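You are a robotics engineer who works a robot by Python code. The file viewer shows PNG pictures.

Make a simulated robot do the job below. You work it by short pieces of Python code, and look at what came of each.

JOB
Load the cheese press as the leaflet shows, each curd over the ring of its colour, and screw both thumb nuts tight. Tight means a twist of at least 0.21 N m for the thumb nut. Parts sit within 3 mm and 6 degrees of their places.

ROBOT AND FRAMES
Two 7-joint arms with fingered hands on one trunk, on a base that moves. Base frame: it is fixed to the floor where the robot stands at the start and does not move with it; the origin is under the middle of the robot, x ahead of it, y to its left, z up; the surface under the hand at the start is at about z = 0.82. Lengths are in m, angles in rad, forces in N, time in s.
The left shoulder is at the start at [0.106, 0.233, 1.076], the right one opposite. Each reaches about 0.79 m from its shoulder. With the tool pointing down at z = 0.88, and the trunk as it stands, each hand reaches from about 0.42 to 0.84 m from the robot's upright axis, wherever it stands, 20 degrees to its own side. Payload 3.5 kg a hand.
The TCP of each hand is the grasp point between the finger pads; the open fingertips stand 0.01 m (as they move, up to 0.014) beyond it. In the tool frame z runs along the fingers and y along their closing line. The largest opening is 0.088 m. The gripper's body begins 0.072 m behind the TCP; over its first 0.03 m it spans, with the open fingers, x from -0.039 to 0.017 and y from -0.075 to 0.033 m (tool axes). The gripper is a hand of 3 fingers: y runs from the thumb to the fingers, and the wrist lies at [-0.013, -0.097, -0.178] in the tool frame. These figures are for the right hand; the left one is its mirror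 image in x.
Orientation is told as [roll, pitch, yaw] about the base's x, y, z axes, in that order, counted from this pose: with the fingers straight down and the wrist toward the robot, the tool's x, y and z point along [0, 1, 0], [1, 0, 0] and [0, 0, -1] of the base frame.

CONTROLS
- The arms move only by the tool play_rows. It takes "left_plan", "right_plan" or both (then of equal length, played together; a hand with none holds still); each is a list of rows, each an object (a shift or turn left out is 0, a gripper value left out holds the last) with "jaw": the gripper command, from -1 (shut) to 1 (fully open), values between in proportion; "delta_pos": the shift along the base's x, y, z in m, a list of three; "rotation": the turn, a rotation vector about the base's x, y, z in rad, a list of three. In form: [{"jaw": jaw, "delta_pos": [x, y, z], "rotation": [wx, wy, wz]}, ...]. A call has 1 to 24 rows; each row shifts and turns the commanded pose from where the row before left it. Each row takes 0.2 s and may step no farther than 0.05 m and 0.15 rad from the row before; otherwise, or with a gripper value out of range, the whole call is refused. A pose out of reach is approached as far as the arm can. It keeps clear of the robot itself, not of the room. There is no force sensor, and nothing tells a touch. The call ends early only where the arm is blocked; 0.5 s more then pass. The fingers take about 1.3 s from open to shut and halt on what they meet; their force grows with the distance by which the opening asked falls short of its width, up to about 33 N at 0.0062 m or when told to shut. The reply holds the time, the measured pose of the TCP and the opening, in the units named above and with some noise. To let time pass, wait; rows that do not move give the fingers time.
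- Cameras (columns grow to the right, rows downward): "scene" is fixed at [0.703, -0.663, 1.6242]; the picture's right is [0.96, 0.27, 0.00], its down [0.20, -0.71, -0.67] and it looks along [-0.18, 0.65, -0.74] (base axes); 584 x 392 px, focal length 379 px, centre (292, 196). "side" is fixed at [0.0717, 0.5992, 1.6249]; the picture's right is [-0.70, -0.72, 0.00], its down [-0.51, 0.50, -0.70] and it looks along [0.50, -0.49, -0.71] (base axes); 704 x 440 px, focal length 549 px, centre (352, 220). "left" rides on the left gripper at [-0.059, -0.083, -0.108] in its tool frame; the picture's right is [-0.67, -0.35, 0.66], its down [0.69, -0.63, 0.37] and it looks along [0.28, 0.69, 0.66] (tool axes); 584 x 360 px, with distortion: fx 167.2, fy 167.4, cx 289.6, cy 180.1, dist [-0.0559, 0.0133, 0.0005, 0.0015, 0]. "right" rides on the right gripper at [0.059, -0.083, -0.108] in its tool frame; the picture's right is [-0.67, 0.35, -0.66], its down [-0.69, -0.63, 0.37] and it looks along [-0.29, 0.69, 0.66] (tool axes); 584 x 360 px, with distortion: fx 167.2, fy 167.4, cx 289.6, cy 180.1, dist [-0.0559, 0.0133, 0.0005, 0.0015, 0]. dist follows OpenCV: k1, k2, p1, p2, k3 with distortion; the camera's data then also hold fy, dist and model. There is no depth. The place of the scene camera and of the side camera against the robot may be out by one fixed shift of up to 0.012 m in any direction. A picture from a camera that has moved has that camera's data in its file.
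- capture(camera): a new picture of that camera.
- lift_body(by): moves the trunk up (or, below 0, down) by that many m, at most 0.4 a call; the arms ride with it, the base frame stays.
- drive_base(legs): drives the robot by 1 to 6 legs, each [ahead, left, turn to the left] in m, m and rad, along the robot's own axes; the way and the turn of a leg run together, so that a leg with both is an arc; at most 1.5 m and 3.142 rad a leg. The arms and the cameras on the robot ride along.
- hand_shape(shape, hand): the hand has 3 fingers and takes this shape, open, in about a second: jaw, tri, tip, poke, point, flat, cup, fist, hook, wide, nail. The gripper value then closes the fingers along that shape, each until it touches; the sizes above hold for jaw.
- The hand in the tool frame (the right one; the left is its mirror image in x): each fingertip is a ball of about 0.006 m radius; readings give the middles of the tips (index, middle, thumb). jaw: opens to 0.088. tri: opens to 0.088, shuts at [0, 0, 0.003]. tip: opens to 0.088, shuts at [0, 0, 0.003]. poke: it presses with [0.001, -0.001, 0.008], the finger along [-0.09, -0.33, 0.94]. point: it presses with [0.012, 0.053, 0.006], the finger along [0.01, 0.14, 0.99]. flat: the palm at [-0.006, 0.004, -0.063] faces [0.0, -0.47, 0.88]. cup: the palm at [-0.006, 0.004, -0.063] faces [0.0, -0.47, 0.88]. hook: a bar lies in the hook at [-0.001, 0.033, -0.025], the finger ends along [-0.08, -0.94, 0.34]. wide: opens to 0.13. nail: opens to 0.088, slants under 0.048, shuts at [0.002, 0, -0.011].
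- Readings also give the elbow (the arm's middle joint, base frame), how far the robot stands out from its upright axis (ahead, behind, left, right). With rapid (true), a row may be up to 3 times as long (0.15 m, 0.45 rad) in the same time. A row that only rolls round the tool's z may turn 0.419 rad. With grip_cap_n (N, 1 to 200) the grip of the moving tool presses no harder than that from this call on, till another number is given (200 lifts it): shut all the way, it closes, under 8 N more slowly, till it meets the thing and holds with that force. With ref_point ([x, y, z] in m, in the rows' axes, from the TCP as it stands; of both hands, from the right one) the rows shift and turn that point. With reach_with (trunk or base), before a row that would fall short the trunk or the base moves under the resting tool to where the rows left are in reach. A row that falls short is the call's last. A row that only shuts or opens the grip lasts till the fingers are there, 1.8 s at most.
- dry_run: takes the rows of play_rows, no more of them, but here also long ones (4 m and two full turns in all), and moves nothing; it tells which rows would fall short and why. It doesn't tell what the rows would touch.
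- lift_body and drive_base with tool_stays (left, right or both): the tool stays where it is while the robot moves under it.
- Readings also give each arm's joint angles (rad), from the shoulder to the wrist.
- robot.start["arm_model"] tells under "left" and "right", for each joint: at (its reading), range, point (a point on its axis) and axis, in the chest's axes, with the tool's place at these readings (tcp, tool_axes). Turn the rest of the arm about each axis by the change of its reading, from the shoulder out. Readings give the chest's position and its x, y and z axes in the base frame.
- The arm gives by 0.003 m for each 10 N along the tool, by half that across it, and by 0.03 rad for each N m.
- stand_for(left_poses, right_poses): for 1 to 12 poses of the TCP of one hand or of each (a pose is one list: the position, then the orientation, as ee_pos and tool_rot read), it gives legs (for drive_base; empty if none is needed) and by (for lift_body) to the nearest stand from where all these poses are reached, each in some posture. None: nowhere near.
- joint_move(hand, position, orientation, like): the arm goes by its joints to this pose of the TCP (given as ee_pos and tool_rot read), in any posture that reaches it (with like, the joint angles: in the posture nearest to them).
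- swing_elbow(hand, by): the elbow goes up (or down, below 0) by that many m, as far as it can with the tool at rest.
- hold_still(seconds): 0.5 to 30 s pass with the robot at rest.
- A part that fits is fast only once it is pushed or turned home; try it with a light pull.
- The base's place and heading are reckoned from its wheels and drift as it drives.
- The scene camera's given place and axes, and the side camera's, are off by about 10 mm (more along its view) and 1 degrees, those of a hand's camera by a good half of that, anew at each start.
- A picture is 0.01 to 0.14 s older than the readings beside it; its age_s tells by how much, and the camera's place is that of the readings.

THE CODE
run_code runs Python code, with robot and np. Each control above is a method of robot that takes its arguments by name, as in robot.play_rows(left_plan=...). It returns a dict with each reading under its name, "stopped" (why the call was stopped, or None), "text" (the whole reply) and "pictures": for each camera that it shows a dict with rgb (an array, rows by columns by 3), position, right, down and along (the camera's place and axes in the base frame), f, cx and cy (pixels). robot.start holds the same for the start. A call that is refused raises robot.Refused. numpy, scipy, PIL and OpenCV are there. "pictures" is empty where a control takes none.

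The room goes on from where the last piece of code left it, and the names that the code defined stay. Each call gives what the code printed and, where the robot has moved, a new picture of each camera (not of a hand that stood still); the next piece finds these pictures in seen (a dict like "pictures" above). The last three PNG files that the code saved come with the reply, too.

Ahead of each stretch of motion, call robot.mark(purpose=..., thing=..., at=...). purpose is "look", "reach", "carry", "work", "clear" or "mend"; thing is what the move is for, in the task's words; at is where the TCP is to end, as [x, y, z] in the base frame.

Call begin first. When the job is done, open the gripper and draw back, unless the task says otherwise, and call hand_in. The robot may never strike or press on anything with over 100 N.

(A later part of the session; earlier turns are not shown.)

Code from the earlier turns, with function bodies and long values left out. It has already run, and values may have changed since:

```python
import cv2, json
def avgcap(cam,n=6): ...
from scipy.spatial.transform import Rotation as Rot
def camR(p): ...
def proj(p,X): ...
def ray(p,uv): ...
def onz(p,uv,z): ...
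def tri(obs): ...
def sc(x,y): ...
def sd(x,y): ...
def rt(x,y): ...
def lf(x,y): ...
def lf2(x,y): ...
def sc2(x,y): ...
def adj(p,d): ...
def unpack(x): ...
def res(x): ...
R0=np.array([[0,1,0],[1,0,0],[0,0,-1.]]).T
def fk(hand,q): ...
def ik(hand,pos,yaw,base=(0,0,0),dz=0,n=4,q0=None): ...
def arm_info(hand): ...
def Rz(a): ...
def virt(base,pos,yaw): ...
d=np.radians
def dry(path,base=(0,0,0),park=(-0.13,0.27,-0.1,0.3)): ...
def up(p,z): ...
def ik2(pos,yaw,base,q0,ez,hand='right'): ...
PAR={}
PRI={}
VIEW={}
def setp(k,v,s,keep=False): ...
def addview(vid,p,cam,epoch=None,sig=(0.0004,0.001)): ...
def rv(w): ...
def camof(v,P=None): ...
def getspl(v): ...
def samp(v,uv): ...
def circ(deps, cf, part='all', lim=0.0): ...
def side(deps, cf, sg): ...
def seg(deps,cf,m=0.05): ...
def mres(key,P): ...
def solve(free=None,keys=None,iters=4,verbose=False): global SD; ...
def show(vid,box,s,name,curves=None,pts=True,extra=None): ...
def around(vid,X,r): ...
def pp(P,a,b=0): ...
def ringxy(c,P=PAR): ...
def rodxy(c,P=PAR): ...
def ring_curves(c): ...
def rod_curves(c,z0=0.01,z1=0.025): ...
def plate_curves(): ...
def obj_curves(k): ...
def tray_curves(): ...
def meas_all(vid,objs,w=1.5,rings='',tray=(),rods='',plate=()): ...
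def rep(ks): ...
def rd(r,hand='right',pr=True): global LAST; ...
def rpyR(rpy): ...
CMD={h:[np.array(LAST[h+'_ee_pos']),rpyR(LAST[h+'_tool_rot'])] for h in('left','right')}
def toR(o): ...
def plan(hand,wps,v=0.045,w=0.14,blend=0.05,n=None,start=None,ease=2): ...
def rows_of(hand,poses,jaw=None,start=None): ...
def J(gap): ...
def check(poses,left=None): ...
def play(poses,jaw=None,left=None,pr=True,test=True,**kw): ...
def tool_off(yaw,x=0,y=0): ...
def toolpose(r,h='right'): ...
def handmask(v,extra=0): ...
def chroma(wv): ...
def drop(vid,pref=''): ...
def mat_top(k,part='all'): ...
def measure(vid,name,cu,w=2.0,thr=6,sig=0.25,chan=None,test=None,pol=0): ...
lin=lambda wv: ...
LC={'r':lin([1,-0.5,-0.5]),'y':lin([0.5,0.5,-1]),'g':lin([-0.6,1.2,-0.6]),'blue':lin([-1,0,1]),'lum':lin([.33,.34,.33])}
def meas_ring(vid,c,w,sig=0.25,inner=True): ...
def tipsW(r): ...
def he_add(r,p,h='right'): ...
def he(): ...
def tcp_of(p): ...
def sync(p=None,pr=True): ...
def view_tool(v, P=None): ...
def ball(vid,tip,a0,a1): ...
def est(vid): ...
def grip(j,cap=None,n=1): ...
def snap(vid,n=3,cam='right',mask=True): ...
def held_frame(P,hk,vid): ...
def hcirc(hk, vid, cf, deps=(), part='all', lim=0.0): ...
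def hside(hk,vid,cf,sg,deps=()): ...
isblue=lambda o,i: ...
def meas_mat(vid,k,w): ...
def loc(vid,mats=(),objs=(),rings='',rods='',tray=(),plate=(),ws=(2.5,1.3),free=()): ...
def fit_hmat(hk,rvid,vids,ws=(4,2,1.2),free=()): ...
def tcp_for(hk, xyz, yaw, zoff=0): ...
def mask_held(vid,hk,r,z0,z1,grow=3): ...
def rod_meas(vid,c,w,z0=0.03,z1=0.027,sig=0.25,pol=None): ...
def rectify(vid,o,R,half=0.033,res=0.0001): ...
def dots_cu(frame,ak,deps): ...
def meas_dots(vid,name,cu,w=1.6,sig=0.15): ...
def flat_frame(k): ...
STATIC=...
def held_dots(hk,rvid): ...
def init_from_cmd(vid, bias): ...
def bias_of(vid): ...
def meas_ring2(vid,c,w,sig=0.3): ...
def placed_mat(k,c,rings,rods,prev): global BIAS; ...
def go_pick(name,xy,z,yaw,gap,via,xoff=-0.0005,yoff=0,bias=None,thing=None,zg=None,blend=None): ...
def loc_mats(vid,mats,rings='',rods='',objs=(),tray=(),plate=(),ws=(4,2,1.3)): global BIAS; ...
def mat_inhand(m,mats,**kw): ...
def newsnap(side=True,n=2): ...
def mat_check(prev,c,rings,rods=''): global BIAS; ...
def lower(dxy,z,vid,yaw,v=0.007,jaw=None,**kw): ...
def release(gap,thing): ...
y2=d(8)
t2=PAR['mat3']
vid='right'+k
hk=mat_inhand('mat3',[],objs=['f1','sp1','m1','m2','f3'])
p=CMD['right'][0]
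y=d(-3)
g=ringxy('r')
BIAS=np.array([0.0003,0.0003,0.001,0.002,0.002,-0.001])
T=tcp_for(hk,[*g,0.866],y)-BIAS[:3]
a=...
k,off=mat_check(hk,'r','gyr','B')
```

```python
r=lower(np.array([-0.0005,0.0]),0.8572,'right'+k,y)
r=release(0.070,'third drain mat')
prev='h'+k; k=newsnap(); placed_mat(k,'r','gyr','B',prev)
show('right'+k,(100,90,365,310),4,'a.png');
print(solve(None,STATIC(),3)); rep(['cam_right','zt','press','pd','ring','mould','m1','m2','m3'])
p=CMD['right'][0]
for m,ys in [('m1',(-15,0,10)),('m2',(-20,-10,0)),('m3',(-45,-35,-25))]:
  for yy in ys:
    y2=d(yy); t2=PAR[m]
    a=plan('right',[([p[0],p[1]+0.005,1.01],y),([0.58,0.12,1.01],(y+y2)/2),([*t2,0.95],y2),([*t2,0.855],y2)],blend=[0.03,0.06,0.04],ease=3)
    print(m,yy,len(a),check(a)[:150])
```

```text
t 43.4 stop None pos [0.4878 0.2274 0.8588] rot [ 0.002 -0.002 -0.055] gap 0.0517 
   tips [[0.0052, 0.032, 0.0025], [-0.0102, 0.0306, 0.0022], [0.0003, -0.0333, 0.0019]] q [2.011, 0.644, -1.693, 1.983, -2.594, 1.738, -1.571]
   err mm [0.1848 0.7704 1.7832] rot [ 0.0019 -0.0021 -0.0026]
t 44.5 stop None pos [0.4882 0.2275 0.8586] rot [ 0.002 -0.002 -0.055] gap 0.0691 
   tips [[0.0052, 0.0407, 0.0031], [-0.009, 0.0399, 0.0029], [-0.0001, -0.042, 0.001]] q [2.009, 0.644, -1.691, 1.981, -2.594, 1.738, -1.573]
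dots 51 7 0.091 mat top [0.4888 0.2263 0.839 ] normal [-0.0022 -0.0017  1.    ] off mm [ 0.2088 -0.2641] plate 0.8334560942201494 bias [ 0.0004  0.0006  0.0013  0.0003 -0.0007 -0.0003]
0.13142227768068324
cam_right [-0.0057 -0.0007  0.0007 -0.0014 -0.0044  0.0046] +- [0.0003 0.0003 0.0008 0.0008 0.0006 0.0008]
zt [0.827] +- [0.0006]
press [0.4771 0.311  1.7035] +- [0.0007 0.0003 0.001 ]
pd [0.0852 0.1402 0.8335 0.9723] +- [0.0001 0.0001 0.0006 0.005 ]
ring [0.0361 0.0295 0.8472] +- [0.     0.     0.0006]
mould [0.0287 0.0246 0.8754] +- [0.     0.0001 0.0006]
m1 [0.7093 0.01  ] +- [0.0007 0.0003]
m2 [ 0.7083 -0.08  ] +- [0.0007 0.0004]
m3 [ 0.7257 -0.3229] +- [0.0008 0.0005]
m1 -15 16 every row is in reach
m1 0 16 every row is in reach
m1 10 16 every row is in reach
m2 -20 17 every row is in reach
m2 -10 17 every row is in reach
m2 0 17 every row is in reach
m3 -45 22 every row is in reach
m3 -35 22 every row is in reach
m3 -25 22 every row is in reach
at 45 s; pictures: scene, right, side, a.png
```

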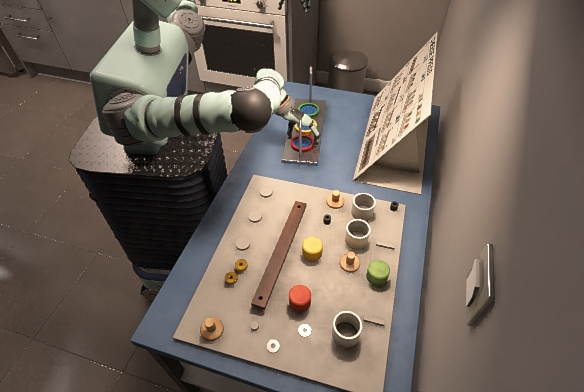

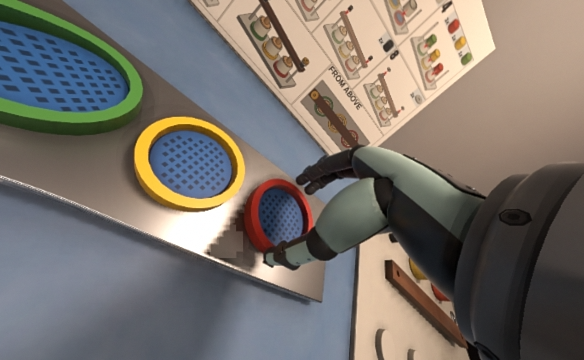

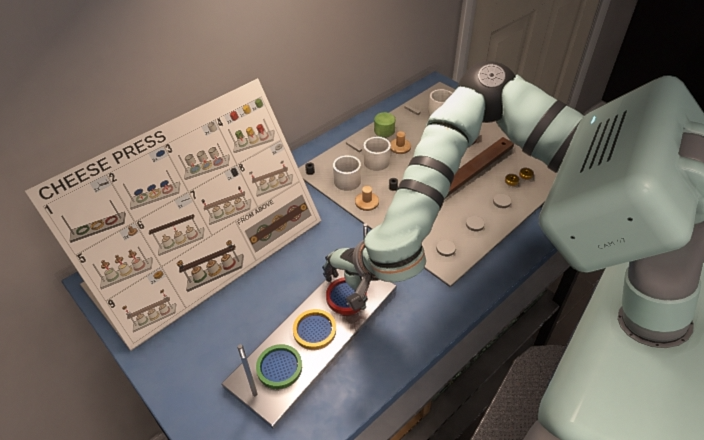

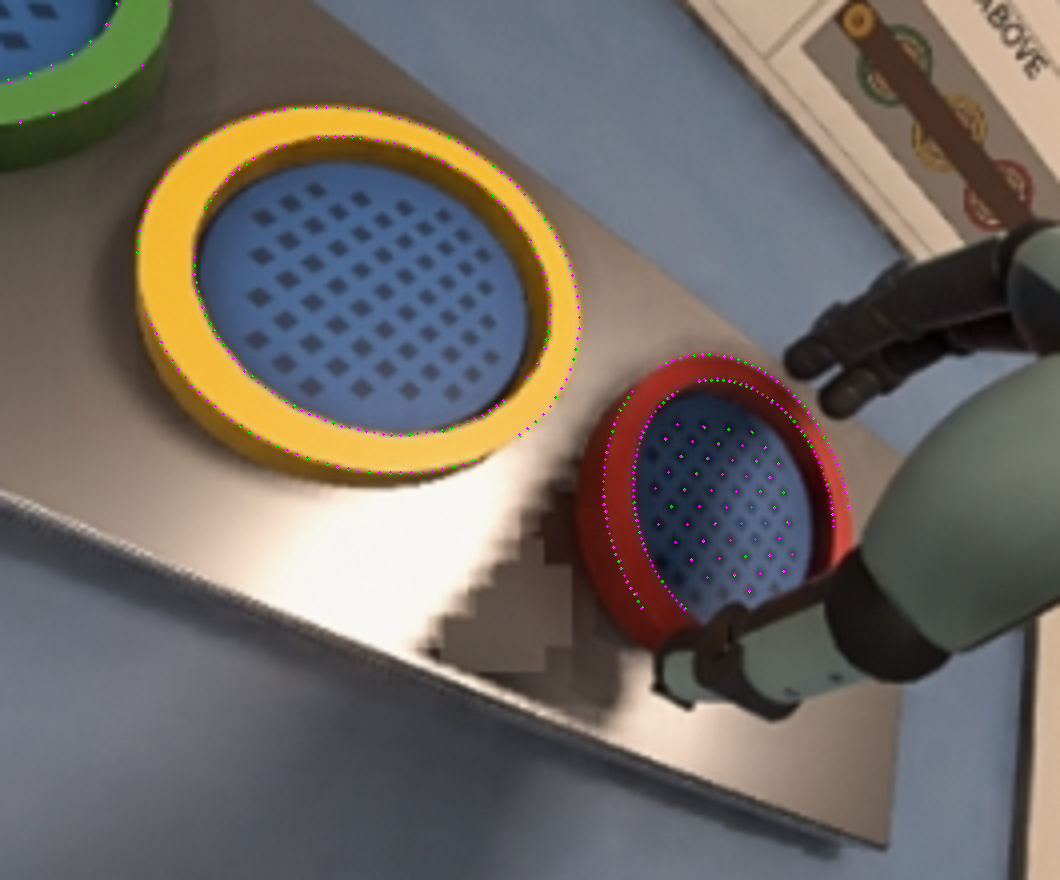

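```python
qs,qc=camof('side2'),camof('scene2')
for nm,a_,b_ in [('BR',(320.5,221.5),(353,180)),('TR',(258,78),(436,33))]:
    print(nm,*tri([(qs,np.array(a_)),(qc,np.array(b_))]))
print('BL',onz(qs,(131,349),0.824))
def obj_curves2(k,vid=None):
    return obj_curves(k)
y2=d(0); t2=PAR['m1']
r=go_pick('first mould',t2,0.897,y2,0.074,[([p[0],p[1]+0.005,1.012],y),([0.57,0.10,1.012],y2),([*t2,0.96],y2)],zg=0.868,blend=[0.03,0.06,0.04])
k=newsnap(); vid='right'+k
BIAS=np.zeros(6); init_from_cmd(vid,BIAS)
cs=[]
for o_ in ['m1','m2','f1','sp1','sp2','yel','f2']: cs+=list(obj_curves(o_).values())
show(vid,(160,80,420,360),4.2,'a.png',cs);
```

```text
BR [0.6656 0.1278 0.823 ] [array([0.2, 0.1]), array([ 0.1, -0.1])]
TR [0.7529 0.2009 1.1934] [array([-24.6, -26.3]), array([-21.1,  17.1])]
BL [[0.6738 0.5446 0.824 ]]
t 48.1 stop None pos [0.7111 0.0132 0.8974] rot [ 0.002 -0.001 -0.004] gap 0.0735 
   tips [[0.0051, 0.0429, 0.0028], [-0.0086, 0.0433, 0.0034], [0.0002, -0.0442, 0.002]] q [1.81, 1.155, -1.595, 1.508, -2.255, 1.171, -2.339]
   err mm [1.8315 2.6505 0.4   ] rot [ 0.002 -0.001 -0.004]
at 48 s; pictures: scene, right, side, a.png
```

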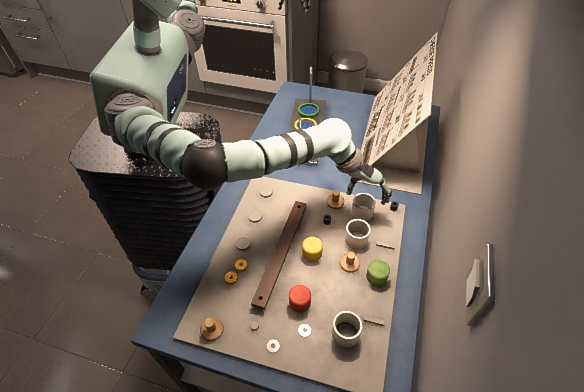

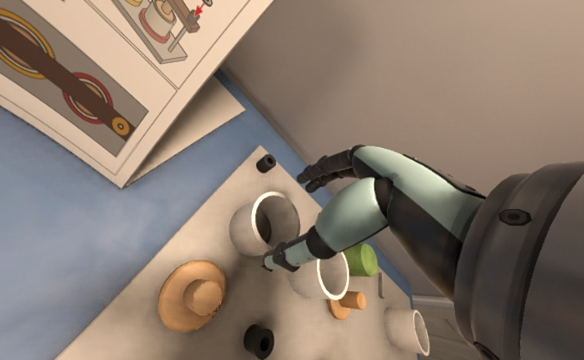

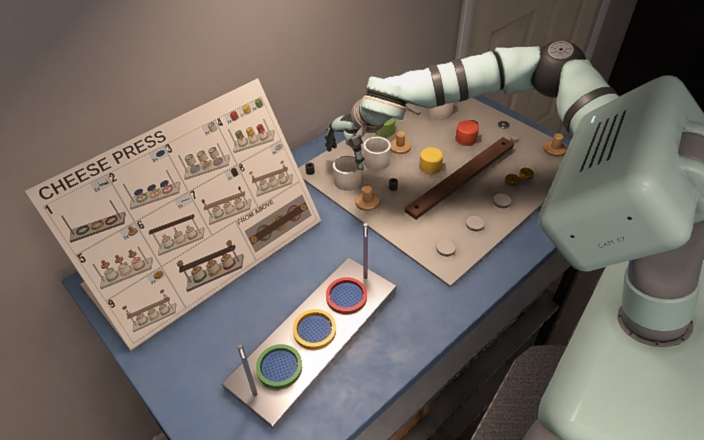

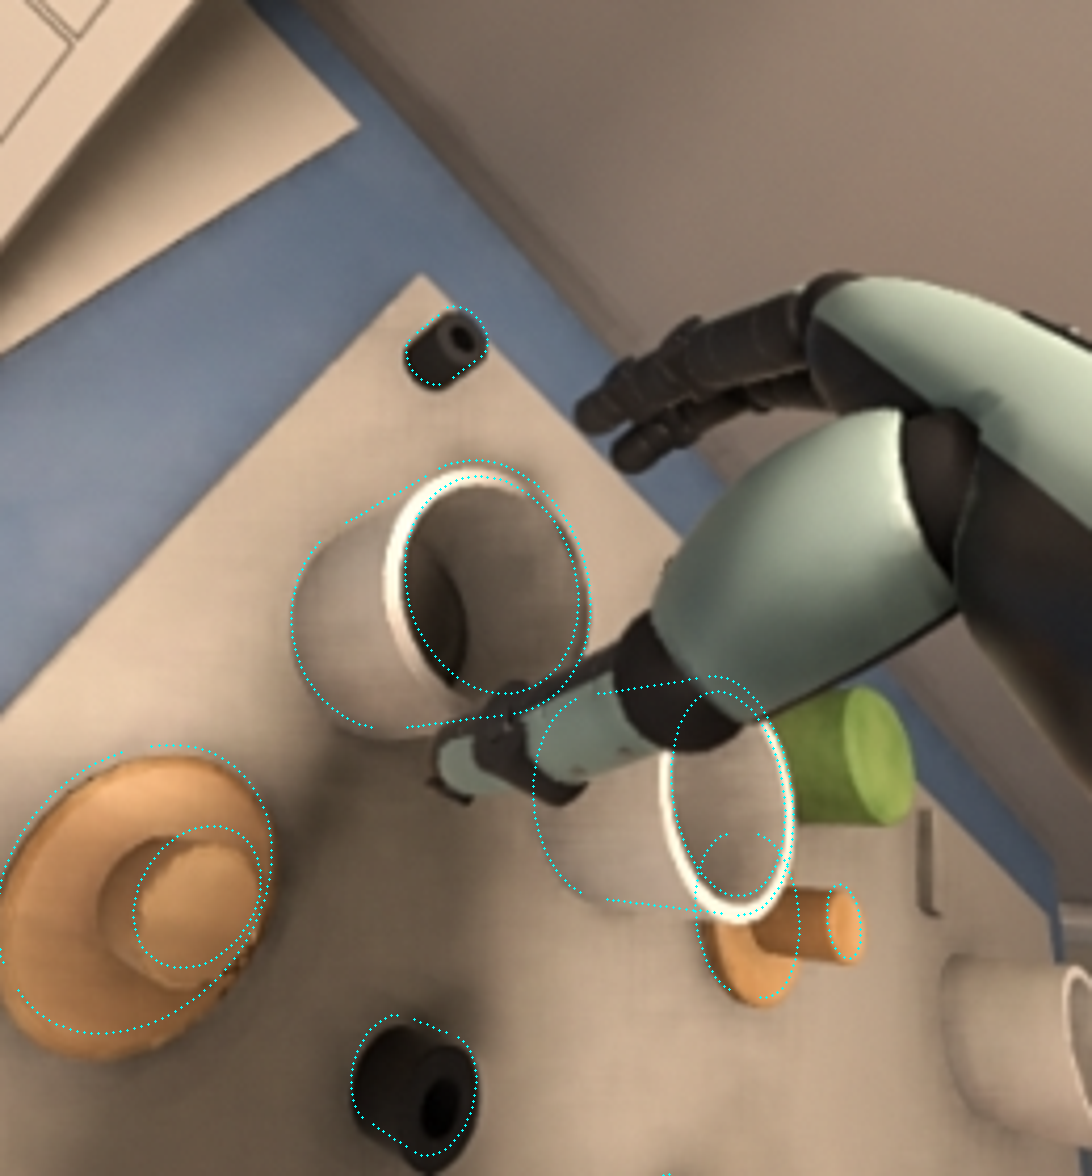

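```python
LC['or']=lin([1,0,-1])
CC={'yel':'y','red':'r','grn':'g'}
setp('folb',[0.001],0.001); setp('curdb',[0.001],0.001)
def parts(kind,C,Sd,col=None):
    # C(cf,deps,part,lim) circle and Sd(cf,sg,deps) side line in the part's frame, z from its bottom
    o={}
    if kind=='mould':
        H=lambda P:P['mould'][2]-P['zt'][0]; dp=['mould','zt']
        o['in']=(C(lambda P:(H(P),P['mould'][1]),dp,'all',0),dict(chan=LC['lum'],pol=-1,thr=10))
        o['of']=(C(lambda P:(H(P),P['mould'][0]),dp,'far',0),dict(chan=LC['lum'],pol=1,thr=10))
        o['bot']=(C(lambda P:(0,P['mould'][0]),dp,'near',0.1),dict(thr=7,sig=0.4))
        for sg in(1,-1): o['s%d'%sg]=(Sd(lambda P:(0.003,H(P)-0.003,P['mould'][0]),sg,dp),dict(thr=7,sig=0.3))
    if kind=='curd':
        H=lambda P:P['curd'][1]-P['zt'][0]; dp=['curd','zt','curdb']; kw=dict(chan=LC[col],pol=1,thr=8)
        o['top']=(C(lambda P:(H(P)-P['curdb'][0],P['curd'][0]-P['curdb'][0]),dp,'far',0.3),kw)
        o['bot']=(C(lambda P:(P['curdb'][0],P['curd'][0]-P['curdb'][0]),dp,'near',0.3),kw)
        for sg in(1,-1): o['s%d'%sg]=(Sd(lambda P:(0.005,H(P)-0.005,P['curd'][0]),sg,dp),dict(chan=LC[col],pol=sg,thr=8))
    if kind=='fol':
        dp=['fol','zt','folb']; kw=dict(chan=LC['or'],pol=1,thr=7); z=lambda P,i:P['fol'][i]-P['zt'][0]
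        o['far']=(C(lambda P:(z(P,2),P['fol'][0]),dp,'far',0.05),kw)
        o['bot']=(C(lambda P:(P['folb'][0],P['fol'][0]),dp,'near',0.05),kw)
        o['top']=(C(lambda P:(z(P,3),P['fol'][1]),dp,'far',0.05),dict(thr=7))
        for sg in(1,-1): o['s%d'%sg]=(Sd(lambda P:(0.014,z(P,3)-0.003,P['fol'][1]),sg,dp),dict(thr=7,sig=0.3))
    if kind=='spc':
        dp=['spc','zt']; H=lambda P:P['spc'][2]-P['zt'][0]; kw=dict(chan=LC['lum'],pol=-1,thr=8)
        o['top']=(C(lambda P:(H(P),P['spc'][0]),dp,'far',0.05),kw)
        o['bot']=(C(lambda P:(0,P['spc'][0]),dp,'near',0.05),kw)
        for sg in(1,-1): o['s%d'%sg]=(Sd(lambda P:(0.002,H(P)-0.002,P['spc'][0]),sg,dp),dict(chan=LC['lum'],pol=-sg,thr=8))
    return o
def kind_of(k): return 'mould' if k in('m1','m2','m3') else 'curd' if k in CC else 'fol' if k in('f1','f2','f3') else 'spc'
def tray_parts(k,zb=None,kind=None,col=None):
    zb=zb or (lambda P:P['zt'][0])
    def C(cf,dp,part,lim):
        def f(P):
            z,r=cf(P); return (*P[k][:2],zb(P)+z,r)
        return circ([k]+dp,f,part,lim)
    def Sd(cf,sg,dp):
        def f(P):
            z0,z1,r=cf(P); return (*P[k][:2],zb(P)+z0,zb(P)+z1,r)
        return side([k]+dp,f,sg)
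    return parts(kind or kind_of(k),C,Sd,col or CC.get(k))
def held_parts(kind,hk,rvid,col=None):
    return parts(kind,lambda cf,dp,part,lim:hcirc(hk,rvid,cf,dp,part,lim),lambda cf,sg,dp:hside(hk,rvid,cf,sg,dp),col)
def meas_parts(vid,pref,pp_,w,skip=(),sigf=1):
    n=0
    for nm,(cu,kw) in pp_.items():
        if nm in skip: continue
        kw=dict(kw); kw['sig']=kw.get('sig',0.25)*sigf
        n+=measure(vid,pref+nm,cu,w,**kw)
    return n
def init_mix(vid):
    v=VIEW[vid]; t1,R1=tcp_of(v); t2,R2=toolpose(v['reading'])
    b=np.r_[(t1+t2)/2-v['cmd'][0],Rot.from_matrix(np.array([R1,R2])).mean().as_matrix().dot(R0.T).dot(v['cmd'][1].T).flatten()[:0],Rot.from_matrix(Rot.from_matrix(np.array([R1,R2])).mean().as_matrix()@R0.T@v['cmd'][1].T).as_rotvec()]
    init_from_cmd(vid,b); PRI['v_'+vid]=(PAR['v_'+vid].copy(),np.array([0.0007]*3+[0.0015]*3))
def locate(vid,objs=(),rings='',rods='',tray=(),plate=(),ws=(3,1.8,1.2),free=(),glob=False,placed=()):
    global BIAS
    for w in ws:
        for k_ in objs: meas_parts(vid,k_,tray_parts(k_),w)
        for k_ in placed: meas_parts(vid,k_,PLACED[k_](),w,skip=PSKIP.get(k_,()))
        for c in rings: meas_ring2(vid,c,w)
        for c in rods: rod_meas(vid,c,w)
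        meas_all(vid,(),w,tray=tray,plate=plate)
        e=solve(['v_'+vid]+(list(free) if w<2 else []),iters=3)
    if glob: e=solve(None,STATIC(),3)
    BIAS=bias_of(vid); print(vid,round(e,3),'tcp',view_tool(vid)[0],'bias',BIAS)
PLACED={}; PSKIP={}
init_mix(vid)
locate(vid,['m1','m2','f1','sp1','sp2','grn'],tray=['t_left'],free=['m1','m2','f1','sp1','sp2'],glob=True)
rep(['zt','mould','m1','m2','fol','folb','spc','curd','curdb','f1','sp1','sp2','cam_right'])
show(vid,(160,80,420,360),4.2,'a.png');
```

```text
right18 0.134 tcp [0.7114 0.0117 0.8973] bias [ 0.0021  0.0012  0.0003  0.0038 -0.0019 -0.0074]
zt [0.8269] +- [0.0005]
mould [0.0287 0.0247 0.8752] +- [0.     0.0001 0.0005]
m1 [0.7095 0.0103] +- [0.0006 0.0003]
m2 [ 0.7086 -0.0797] +- [0.0006 0.0004]
fol [0.0235 0.0097 0.8354 0.8658] +- [0.0001 0.     0.0006 0.0005]
folb [0.0015] +- [0.0008]
spc [0.0095 0.004  0.8465] +- [0.     0.002  0.0005]
curd [0.0245 0.8667] +- [0.     0.0005]
curdb [0.0013] +- [0.0002]
f1 [0.6335 0.028 ] +- [0.0006 0.0003]
sp1 [ 0.6261 -0.0437] +- [0.0006 0.0003]
sp2 [0.7891 0.046 ] +- [0.0007 0.0004]
cam_right [-0.0056 -0.0007  0.0011 -0.0013 -0.0046  0.0042] +- [0.0003 0.0003 0.0008 0.0007 0.0006 0.0007]
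at 48 s; pictures: a.png
```

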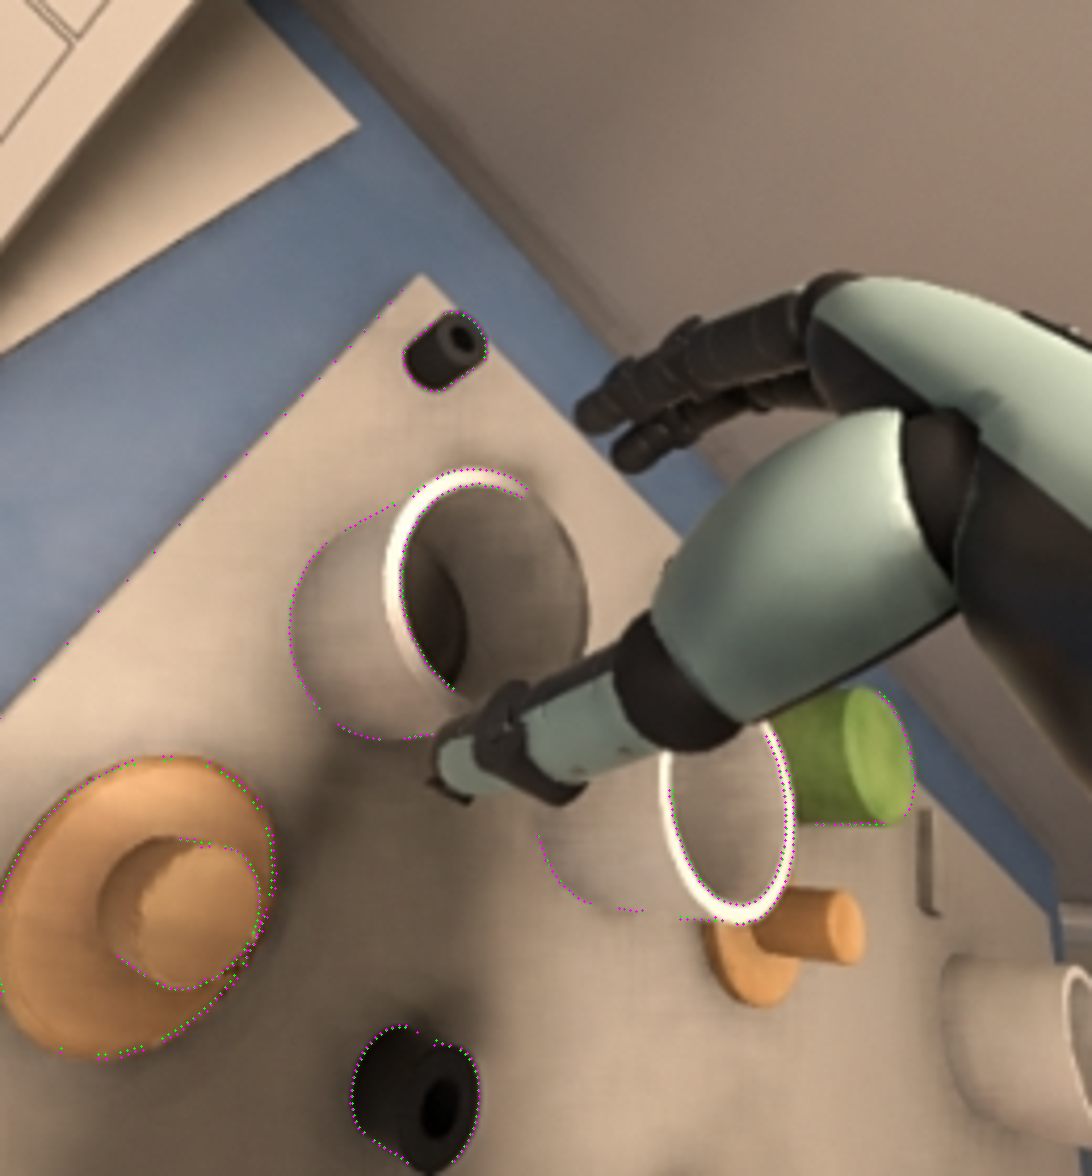

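```python
def descend_grip(xy,z,yaw,cap,xoff=-0.0005,yoff=0.0005,v=0.015,jaw=None):
    T=np.r_[np.array(xy)-tool_off(yaw,xoff,yoff),z]-BIAS[:3]
    r=play(plan('right',[(T,yaw)],v=v,ease=1),jaw)
    return grip(-1,cap)
def mask_part(vid,hk,kind):
    r,h={'mould':(0.029,0.049),'curd':(0.025,0.04),'fol':(0.024,0.012),'spc':(0.0097,0.02),'wash':(0.014,0.003),'nut':(0.015,0.011)}[kind]
    mask_held(vid,hk,r,0,h)
    if kind=='fol': mask_held(vid,hk,0.01,0,0.04)
def fit_held(kind,hk,k,col=None,vids=('right','side'),ws=(3,1.8,1.2),skip={}):
    rvid='right'+k; v=VIEW[rvid]; m=v['mask']; handmask(v)
    for w in ws:
        for c in vids:
            meas_parts(c+k,'h',held_parts(kind,hk,rvid,col),w if c=='right' else min(w,1.5),skip.get(c,()),1 if c=='right' else 1.3)
        e=solve([hk],iters=3)
    v['mask']=m
    o,R=held_frame(PAR,hk,rvid); print(hk,round(e,3),PAR[hk],'+-',SD[hk],'\n  bottom',o,'axis',R[:,2]); return o,R
def after_grip(name,objs,tray=(),vids=('right','side'),skip={}):
    k=newsnap(); vid='right'+k; init_mix(vid); init_from_cmd(vid,BIAS); kind=kind_of(name)
    T,R=view_tool(vid); hk='h'+k
    setp(hk,np.r_[R.T@(np.r_[PAR[name],PAR['zt'][0]]-T),0,0],[.003,.003,.0004,.01,.01]); mask_part(vid,hk,kind)
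    locate(vid,objs,tray=tray)
    T,R=view_tool(vid); zup=R.T@[0,0,1.]
    setp(hk,np.r_[R.T@(np.r_[PAR[name],PAR['zt'][0]]-T),zup[1],-zup[0]],[.003,.003,.0004,.01,.01]); print('before',PAR[hk])
    o,R=fit_held(kind,hk,k,CC.get(name),vids,skip=skip)
    show(vid,(210,130,370,300),6,'a.png'); 
    return hk
r=descend_grip(PAR['m1'],0.8675,y2,8)
hk=after_grip('m1',['m2','f1','sp1','sp2'],['t_left'])
```

```text
t 49.0 stop None pos [0.7092 0.0117 0.8697] rot [ 0.002 -0.002 -0.004] gap 0.0735 
   tips [[0.0051, 0.0429, 0.0028], [-0.0086, 0.0433, 0.0034], [0.0002, -0.0442, 0.002]] q [1.756, 1.143, -1.6, 1.517, -2.299, 1.126, -2.276]
   err mm [2.3022 2.1159 2.4631] rot [ 0.002 -0.002 -0.004]
t 50.3 stop None pos [0.7091 0.0116 0.8699] rot [ 0.002 -0.002 -0.004] gap 0.0527 
   tips [[0.005, 0.0322, 0.0027], [-0.0092, 0.0317, 0.0037], [-0.0001, -0.0342, 0.0021]] q [1.756, 1.143, -1.6, 1.517, -2.299, 1.126, -2.278]
right19 0.234 tcp [0.7091 0.0111 0.8682] bias [ 0.0022  0.0015  0.0009  0.0005 -0.0018 -0.0073]
before [-0.0009  0.0003  0.0413  0.0018 -0.0005]
h19 0.121 [-0.0011  0.0008  0.0412 -0.0043 -0.009 ] +- [0.0002 0.0002 0.0003 0.0041 0.0033] 
  bottom [0.71  0.01  0.827] axis [-0.0061  0.0085  0.9999]
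at 50 s; pictures: scene, right, side, a.png
```

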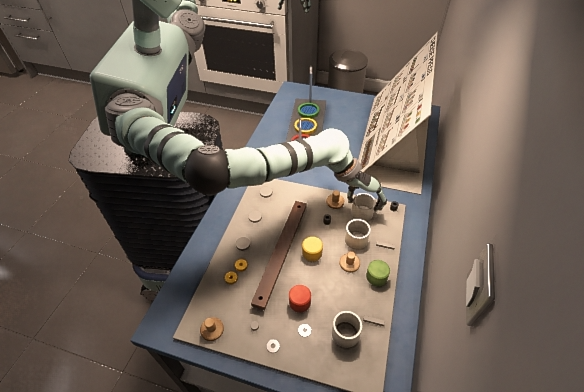

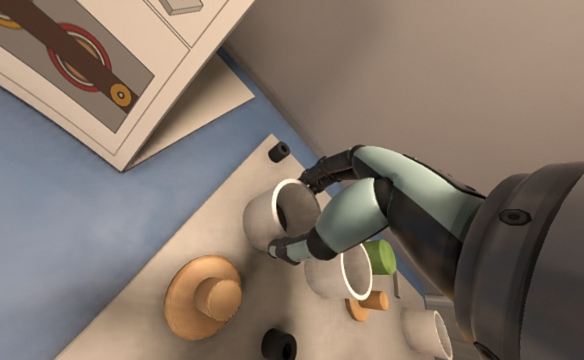

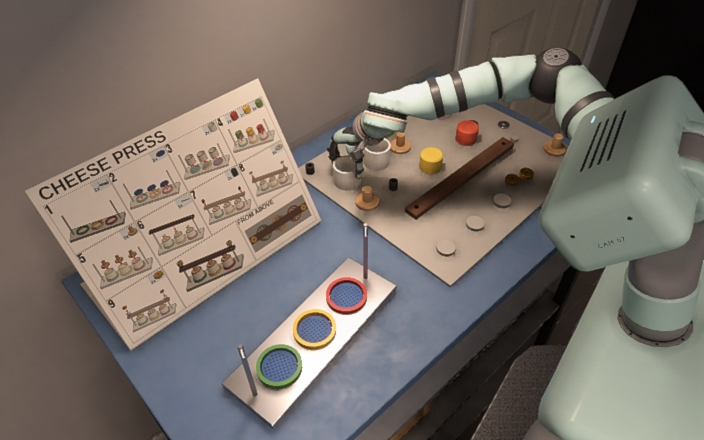

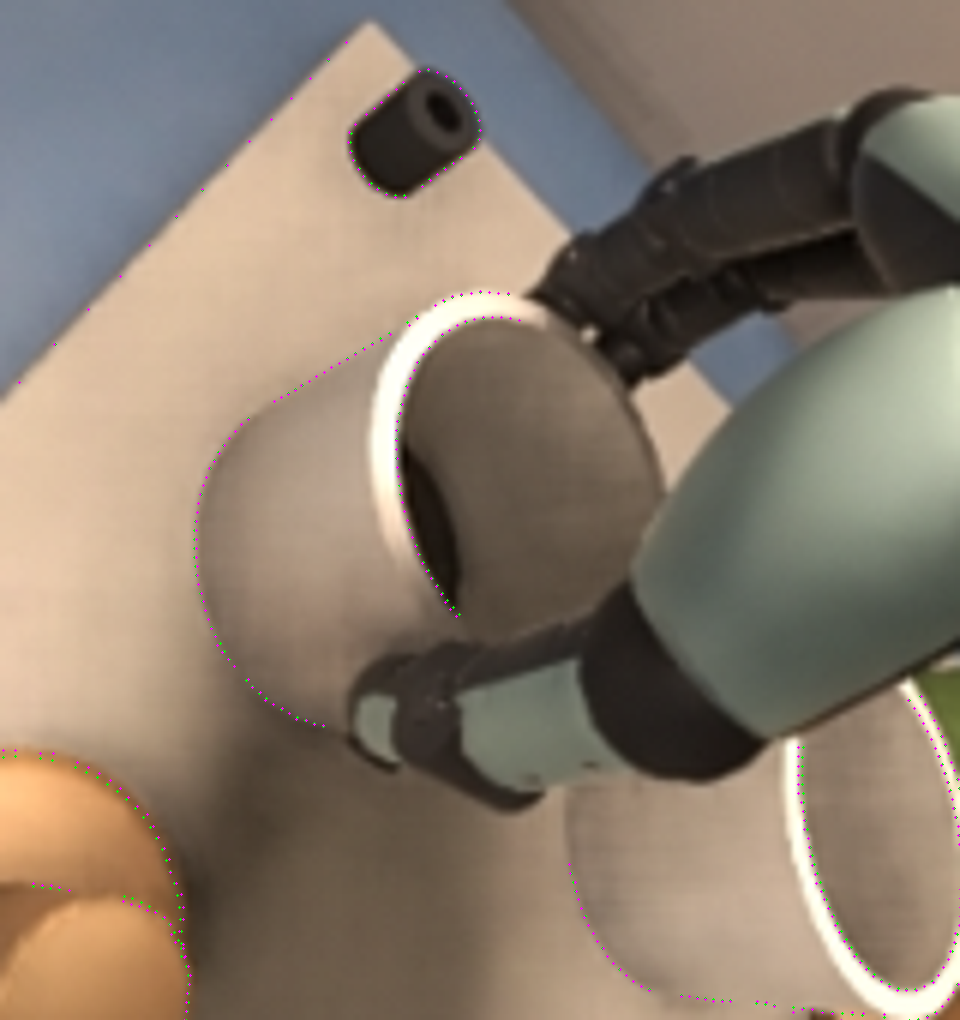

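```python
def mask_placed(vid,items):
    v=VIEW[vid]; t=np.linspace(0,6.283,40)
    for (x,y_,z0,z1,r) in items:
        pts=np.concatenate([np.stack([x+r*np.cos(t),y_+r*np.sin(t),z+0*t],1) for z in(z0,z1)])
        q=camof(v); dd=pts-q['position']; pts=pts[(dd@q['R'][:,2])/np.linalg.norm(dd,axis=1)>0.38]
        if len(pts)<3: continue
        uv=proj(q,pts); m=np.zeros(v['img'].shape[:2],np.uint8)
        cv2.fillConvexPoly(m,cv2.convexHull(np.round(uv-0.5).astype(np.int32)),1); m=cv2.dilate(m,np.ones((5,5),np.uint8))
        v['mask']=(m>0)|v.get('mask',False)
def hover(kind,prev,target,rings='gyr',rods='',col=None,occl=(),placed=(),vids=('right','side','scene'),skip={},box=(200,120,370,320),sig=[.002,.002,.001,.03,.03],plate=()):
    k=newsnap(); vid='right'+k; hk='h'+k; init_mix(vid)
    setp(hk,PAR[prev],sig); mask_part(vid,hk,kind)
    if placed:
        locate(vid,placed=placed,rods=rods,ws=(3,))
    m=VIEW[vid]['mask']; mask_placed(vid,occl)
    for w in (3,1.8,1.2):
        for c in rings: meas_ring2(vid,c,w)
        for c in rods: rod_meas(vid,c,w)
        meas_all(vid,(),w,plate=plate)
        m2=VIEW[vid]['mask']; VIEW[vid]['mask']=m
        for k_ in placed: meas_parts(vid,k_,PLACED[k_](),w,skip=PSKIP.get(k_,()))
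        VIEW[vid]['mask']=m2
        e=solve(['v_'+vid],iters=3)
    global BIAS
    BIAS=bias_of(vid); print(vid,round(e,3),'tcp',view_tool(vid)[0],'+-',SD['v_'+vid][:3],'bias',BIAS)
    o,R=fit_held(kind,hk,k,col,vids,skip=skip); off=o[:2]-np.array(target); print('  off mm',off*1000)
    show(vid,box,5.5,'a.png'); show('side'+k,around('side'+k,o+[0,0,0.01],40),10,'b.png'); show('scene'+k,around('scene'+k,o+[0,0,0.01],25),14,'c.png')
    return k,off
y=d(25); g=ringxy('g'); BIAS=np.array([0.0005,0.0003,0.002,0.004,0,-0.001]); T=tcp_for(hk,[*g,0.853],y)-BIAS[:3]; p=CMD['right'][0]
robot.mark(purpose='carry',thing='first mould',at=[float(T[0]),float(T[1]),0.88])
a=plan('right',[([p[0],p[1],0.96],y2),([0.59,0.14,0.99],d(8)),([0.55,0.28,0.99],d(18)),([T[0],T[1],0.975],y),(T,y)],blend=[0.04,0.06,0.06,0.04],ease=3)
print(len(a)); r=play(a)
k,off=hover('mould',hk,ringxy('g'),'gyr','B')
```

```text
17
t 54.3 stop None pos [0.4651 0.3986 0.8927] rot [ 0.001 -0.001  0.432] gap 0.0517 
   tips [[0.0047, 0.0303, 0.0035], [-0.0101, 0.0306, 0.0028], [0.0001, -0.0318, 0.0026]] q [2.072, 0.278, -1.569, 1.51, -2.409, 1.442, -1.977]
   err mm [0.7661 2.8657 0.5138] rot [ 0.0013 -0.0005 -0.0043]
right20 0.122 tcp [0.4657 0.3984 0.8917] +- [0.0002 0.0002 0.0003] bias [ 0.0014  0.0026 -0.0005  0.0032 -0.0014 -0.0039]
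h20 0.235 [-0.0031  0.002   0.0419 -0.0047 -0.0366] +- [0.0001 0.0002 0.0002 0.0039 0.0034] 
  bottom [0.4689 0.3966 0.8497] axis [-0.0211  0.0281  0.9994]
  off mm [2.879  1.1943]
at 54 s; pictures: scene, right, side, a.png, b.png, c.png
```

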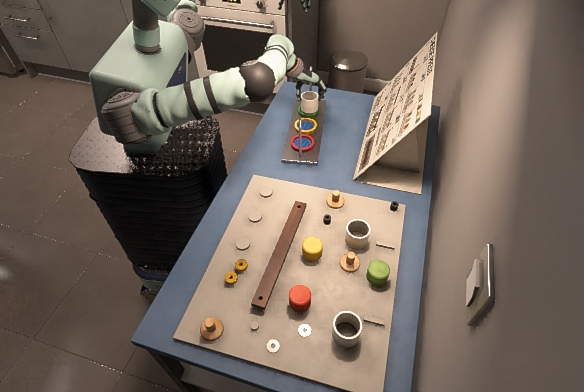

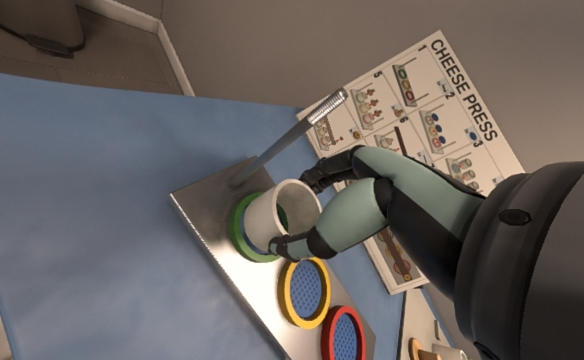

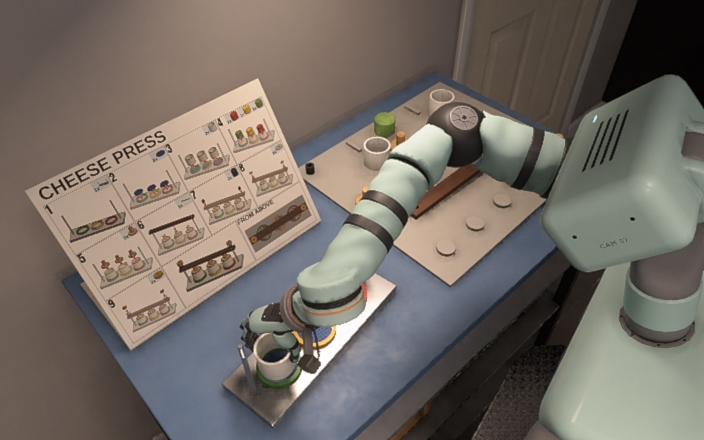

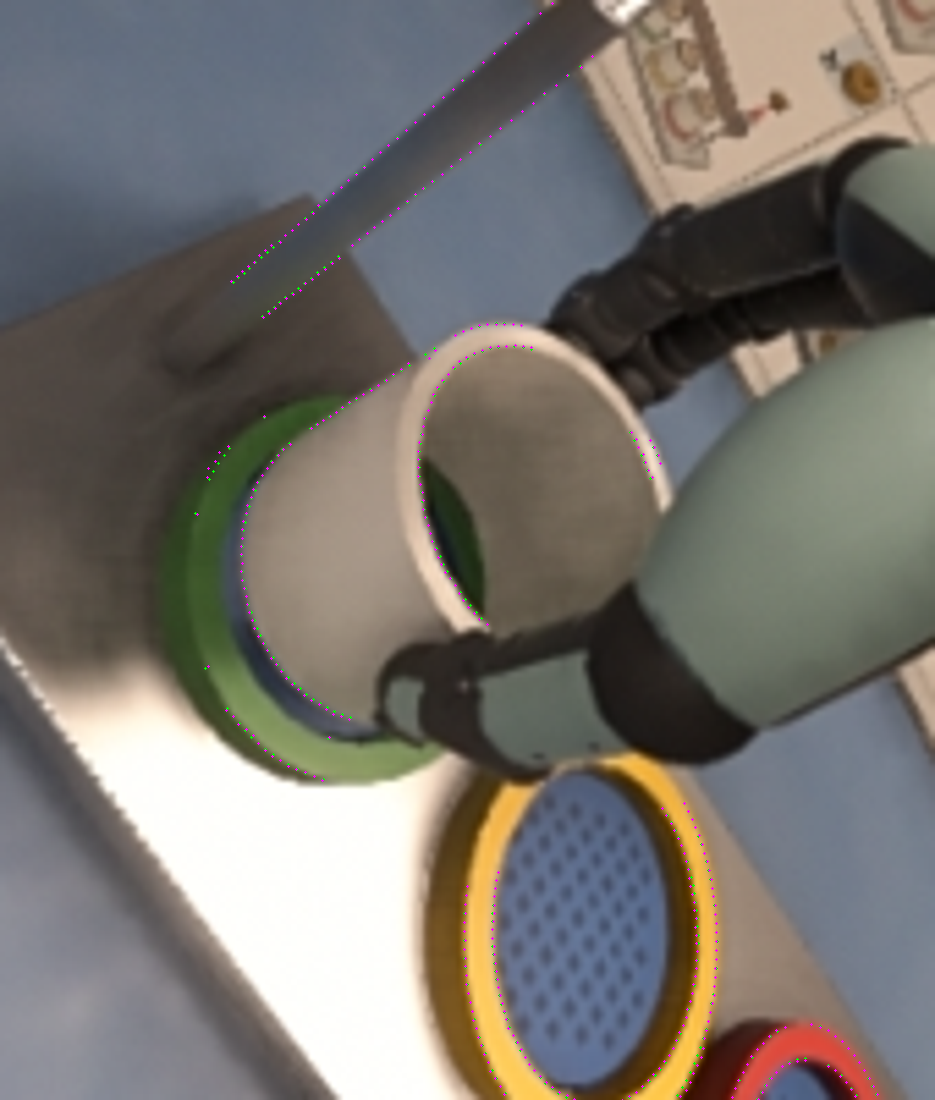

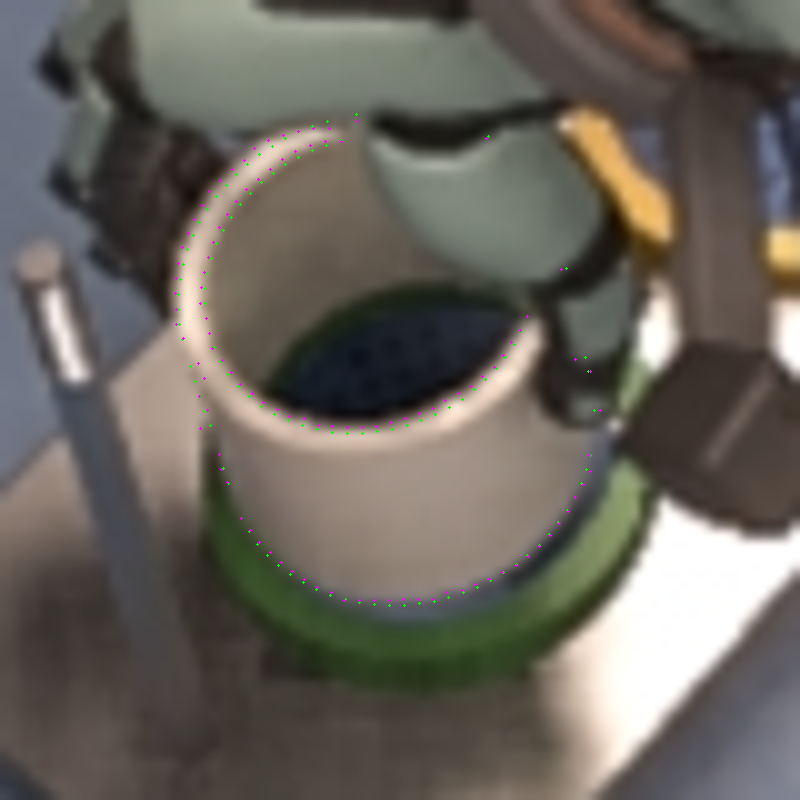

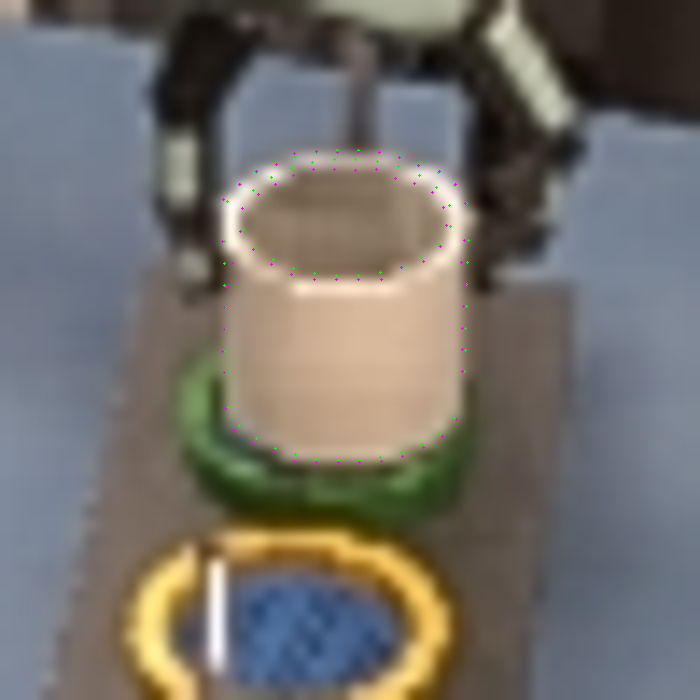

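```python
def aim(k,xyz,tilt=1.0,hk=None):
    vid='right'+k; o,R=held_frame(PAR,hk or 'h'+k,vid); T,_=view_tool(vid)
    w=np.cross(R[:,2],[0,0,1.])*tilt; Dl=rv(w)
    c=VIEW[vid]['cmd']
    return (np.array(xyz)+Dl@(T-o)-(T-c[0]), Dl@c[1])
r=play(plan('right',[aim(k,[*ringxy('g'),0.8487])],v=0.004,w=0.02,ease=1,n=2),test=False)
k,off=hover('mould','h'+k,ringxy('g'),'gyr','B')
```

```text
t 55.3 stop None pos [0.4631 0.3949 0.8925] rot [0.039 0.005 0.43 ] gap 0.0507 
   tips [[0.0049, 0.0306, 0.003], [-0.0101, 0.0306, 0.0028], [-0.0019, -0.0328, 0.0031]] q [2.054, 0.307, -1.553, 1.548, -2.414, 1.426, -1.951]
   err mm [0.7616 1.5413 1.2555] rot [ 0.0051 -0.0001 -0.0065]
right21 0.138 tcp [0.4632 0.3949 0.8926] +- [0.0002 0.0002 0.0002] bias [ 0.0009  0.0015  0.0013  0.0042 -0.0008 -0.004 ]
h21 0.25 [-0.0029  0.0025  0.042  -0.0134 -0.0197] +- [0.0002 0.0002 0.0002 0.0038 0.0035] 
  bottom [0.4659 0.3947 0.8505] axis [-0.0003 -0.0201  0.9998]
  off mm [-0.165  -0.6467]
at 55 s; pictures: scene, right, side, a.png, b.png, c.png
```

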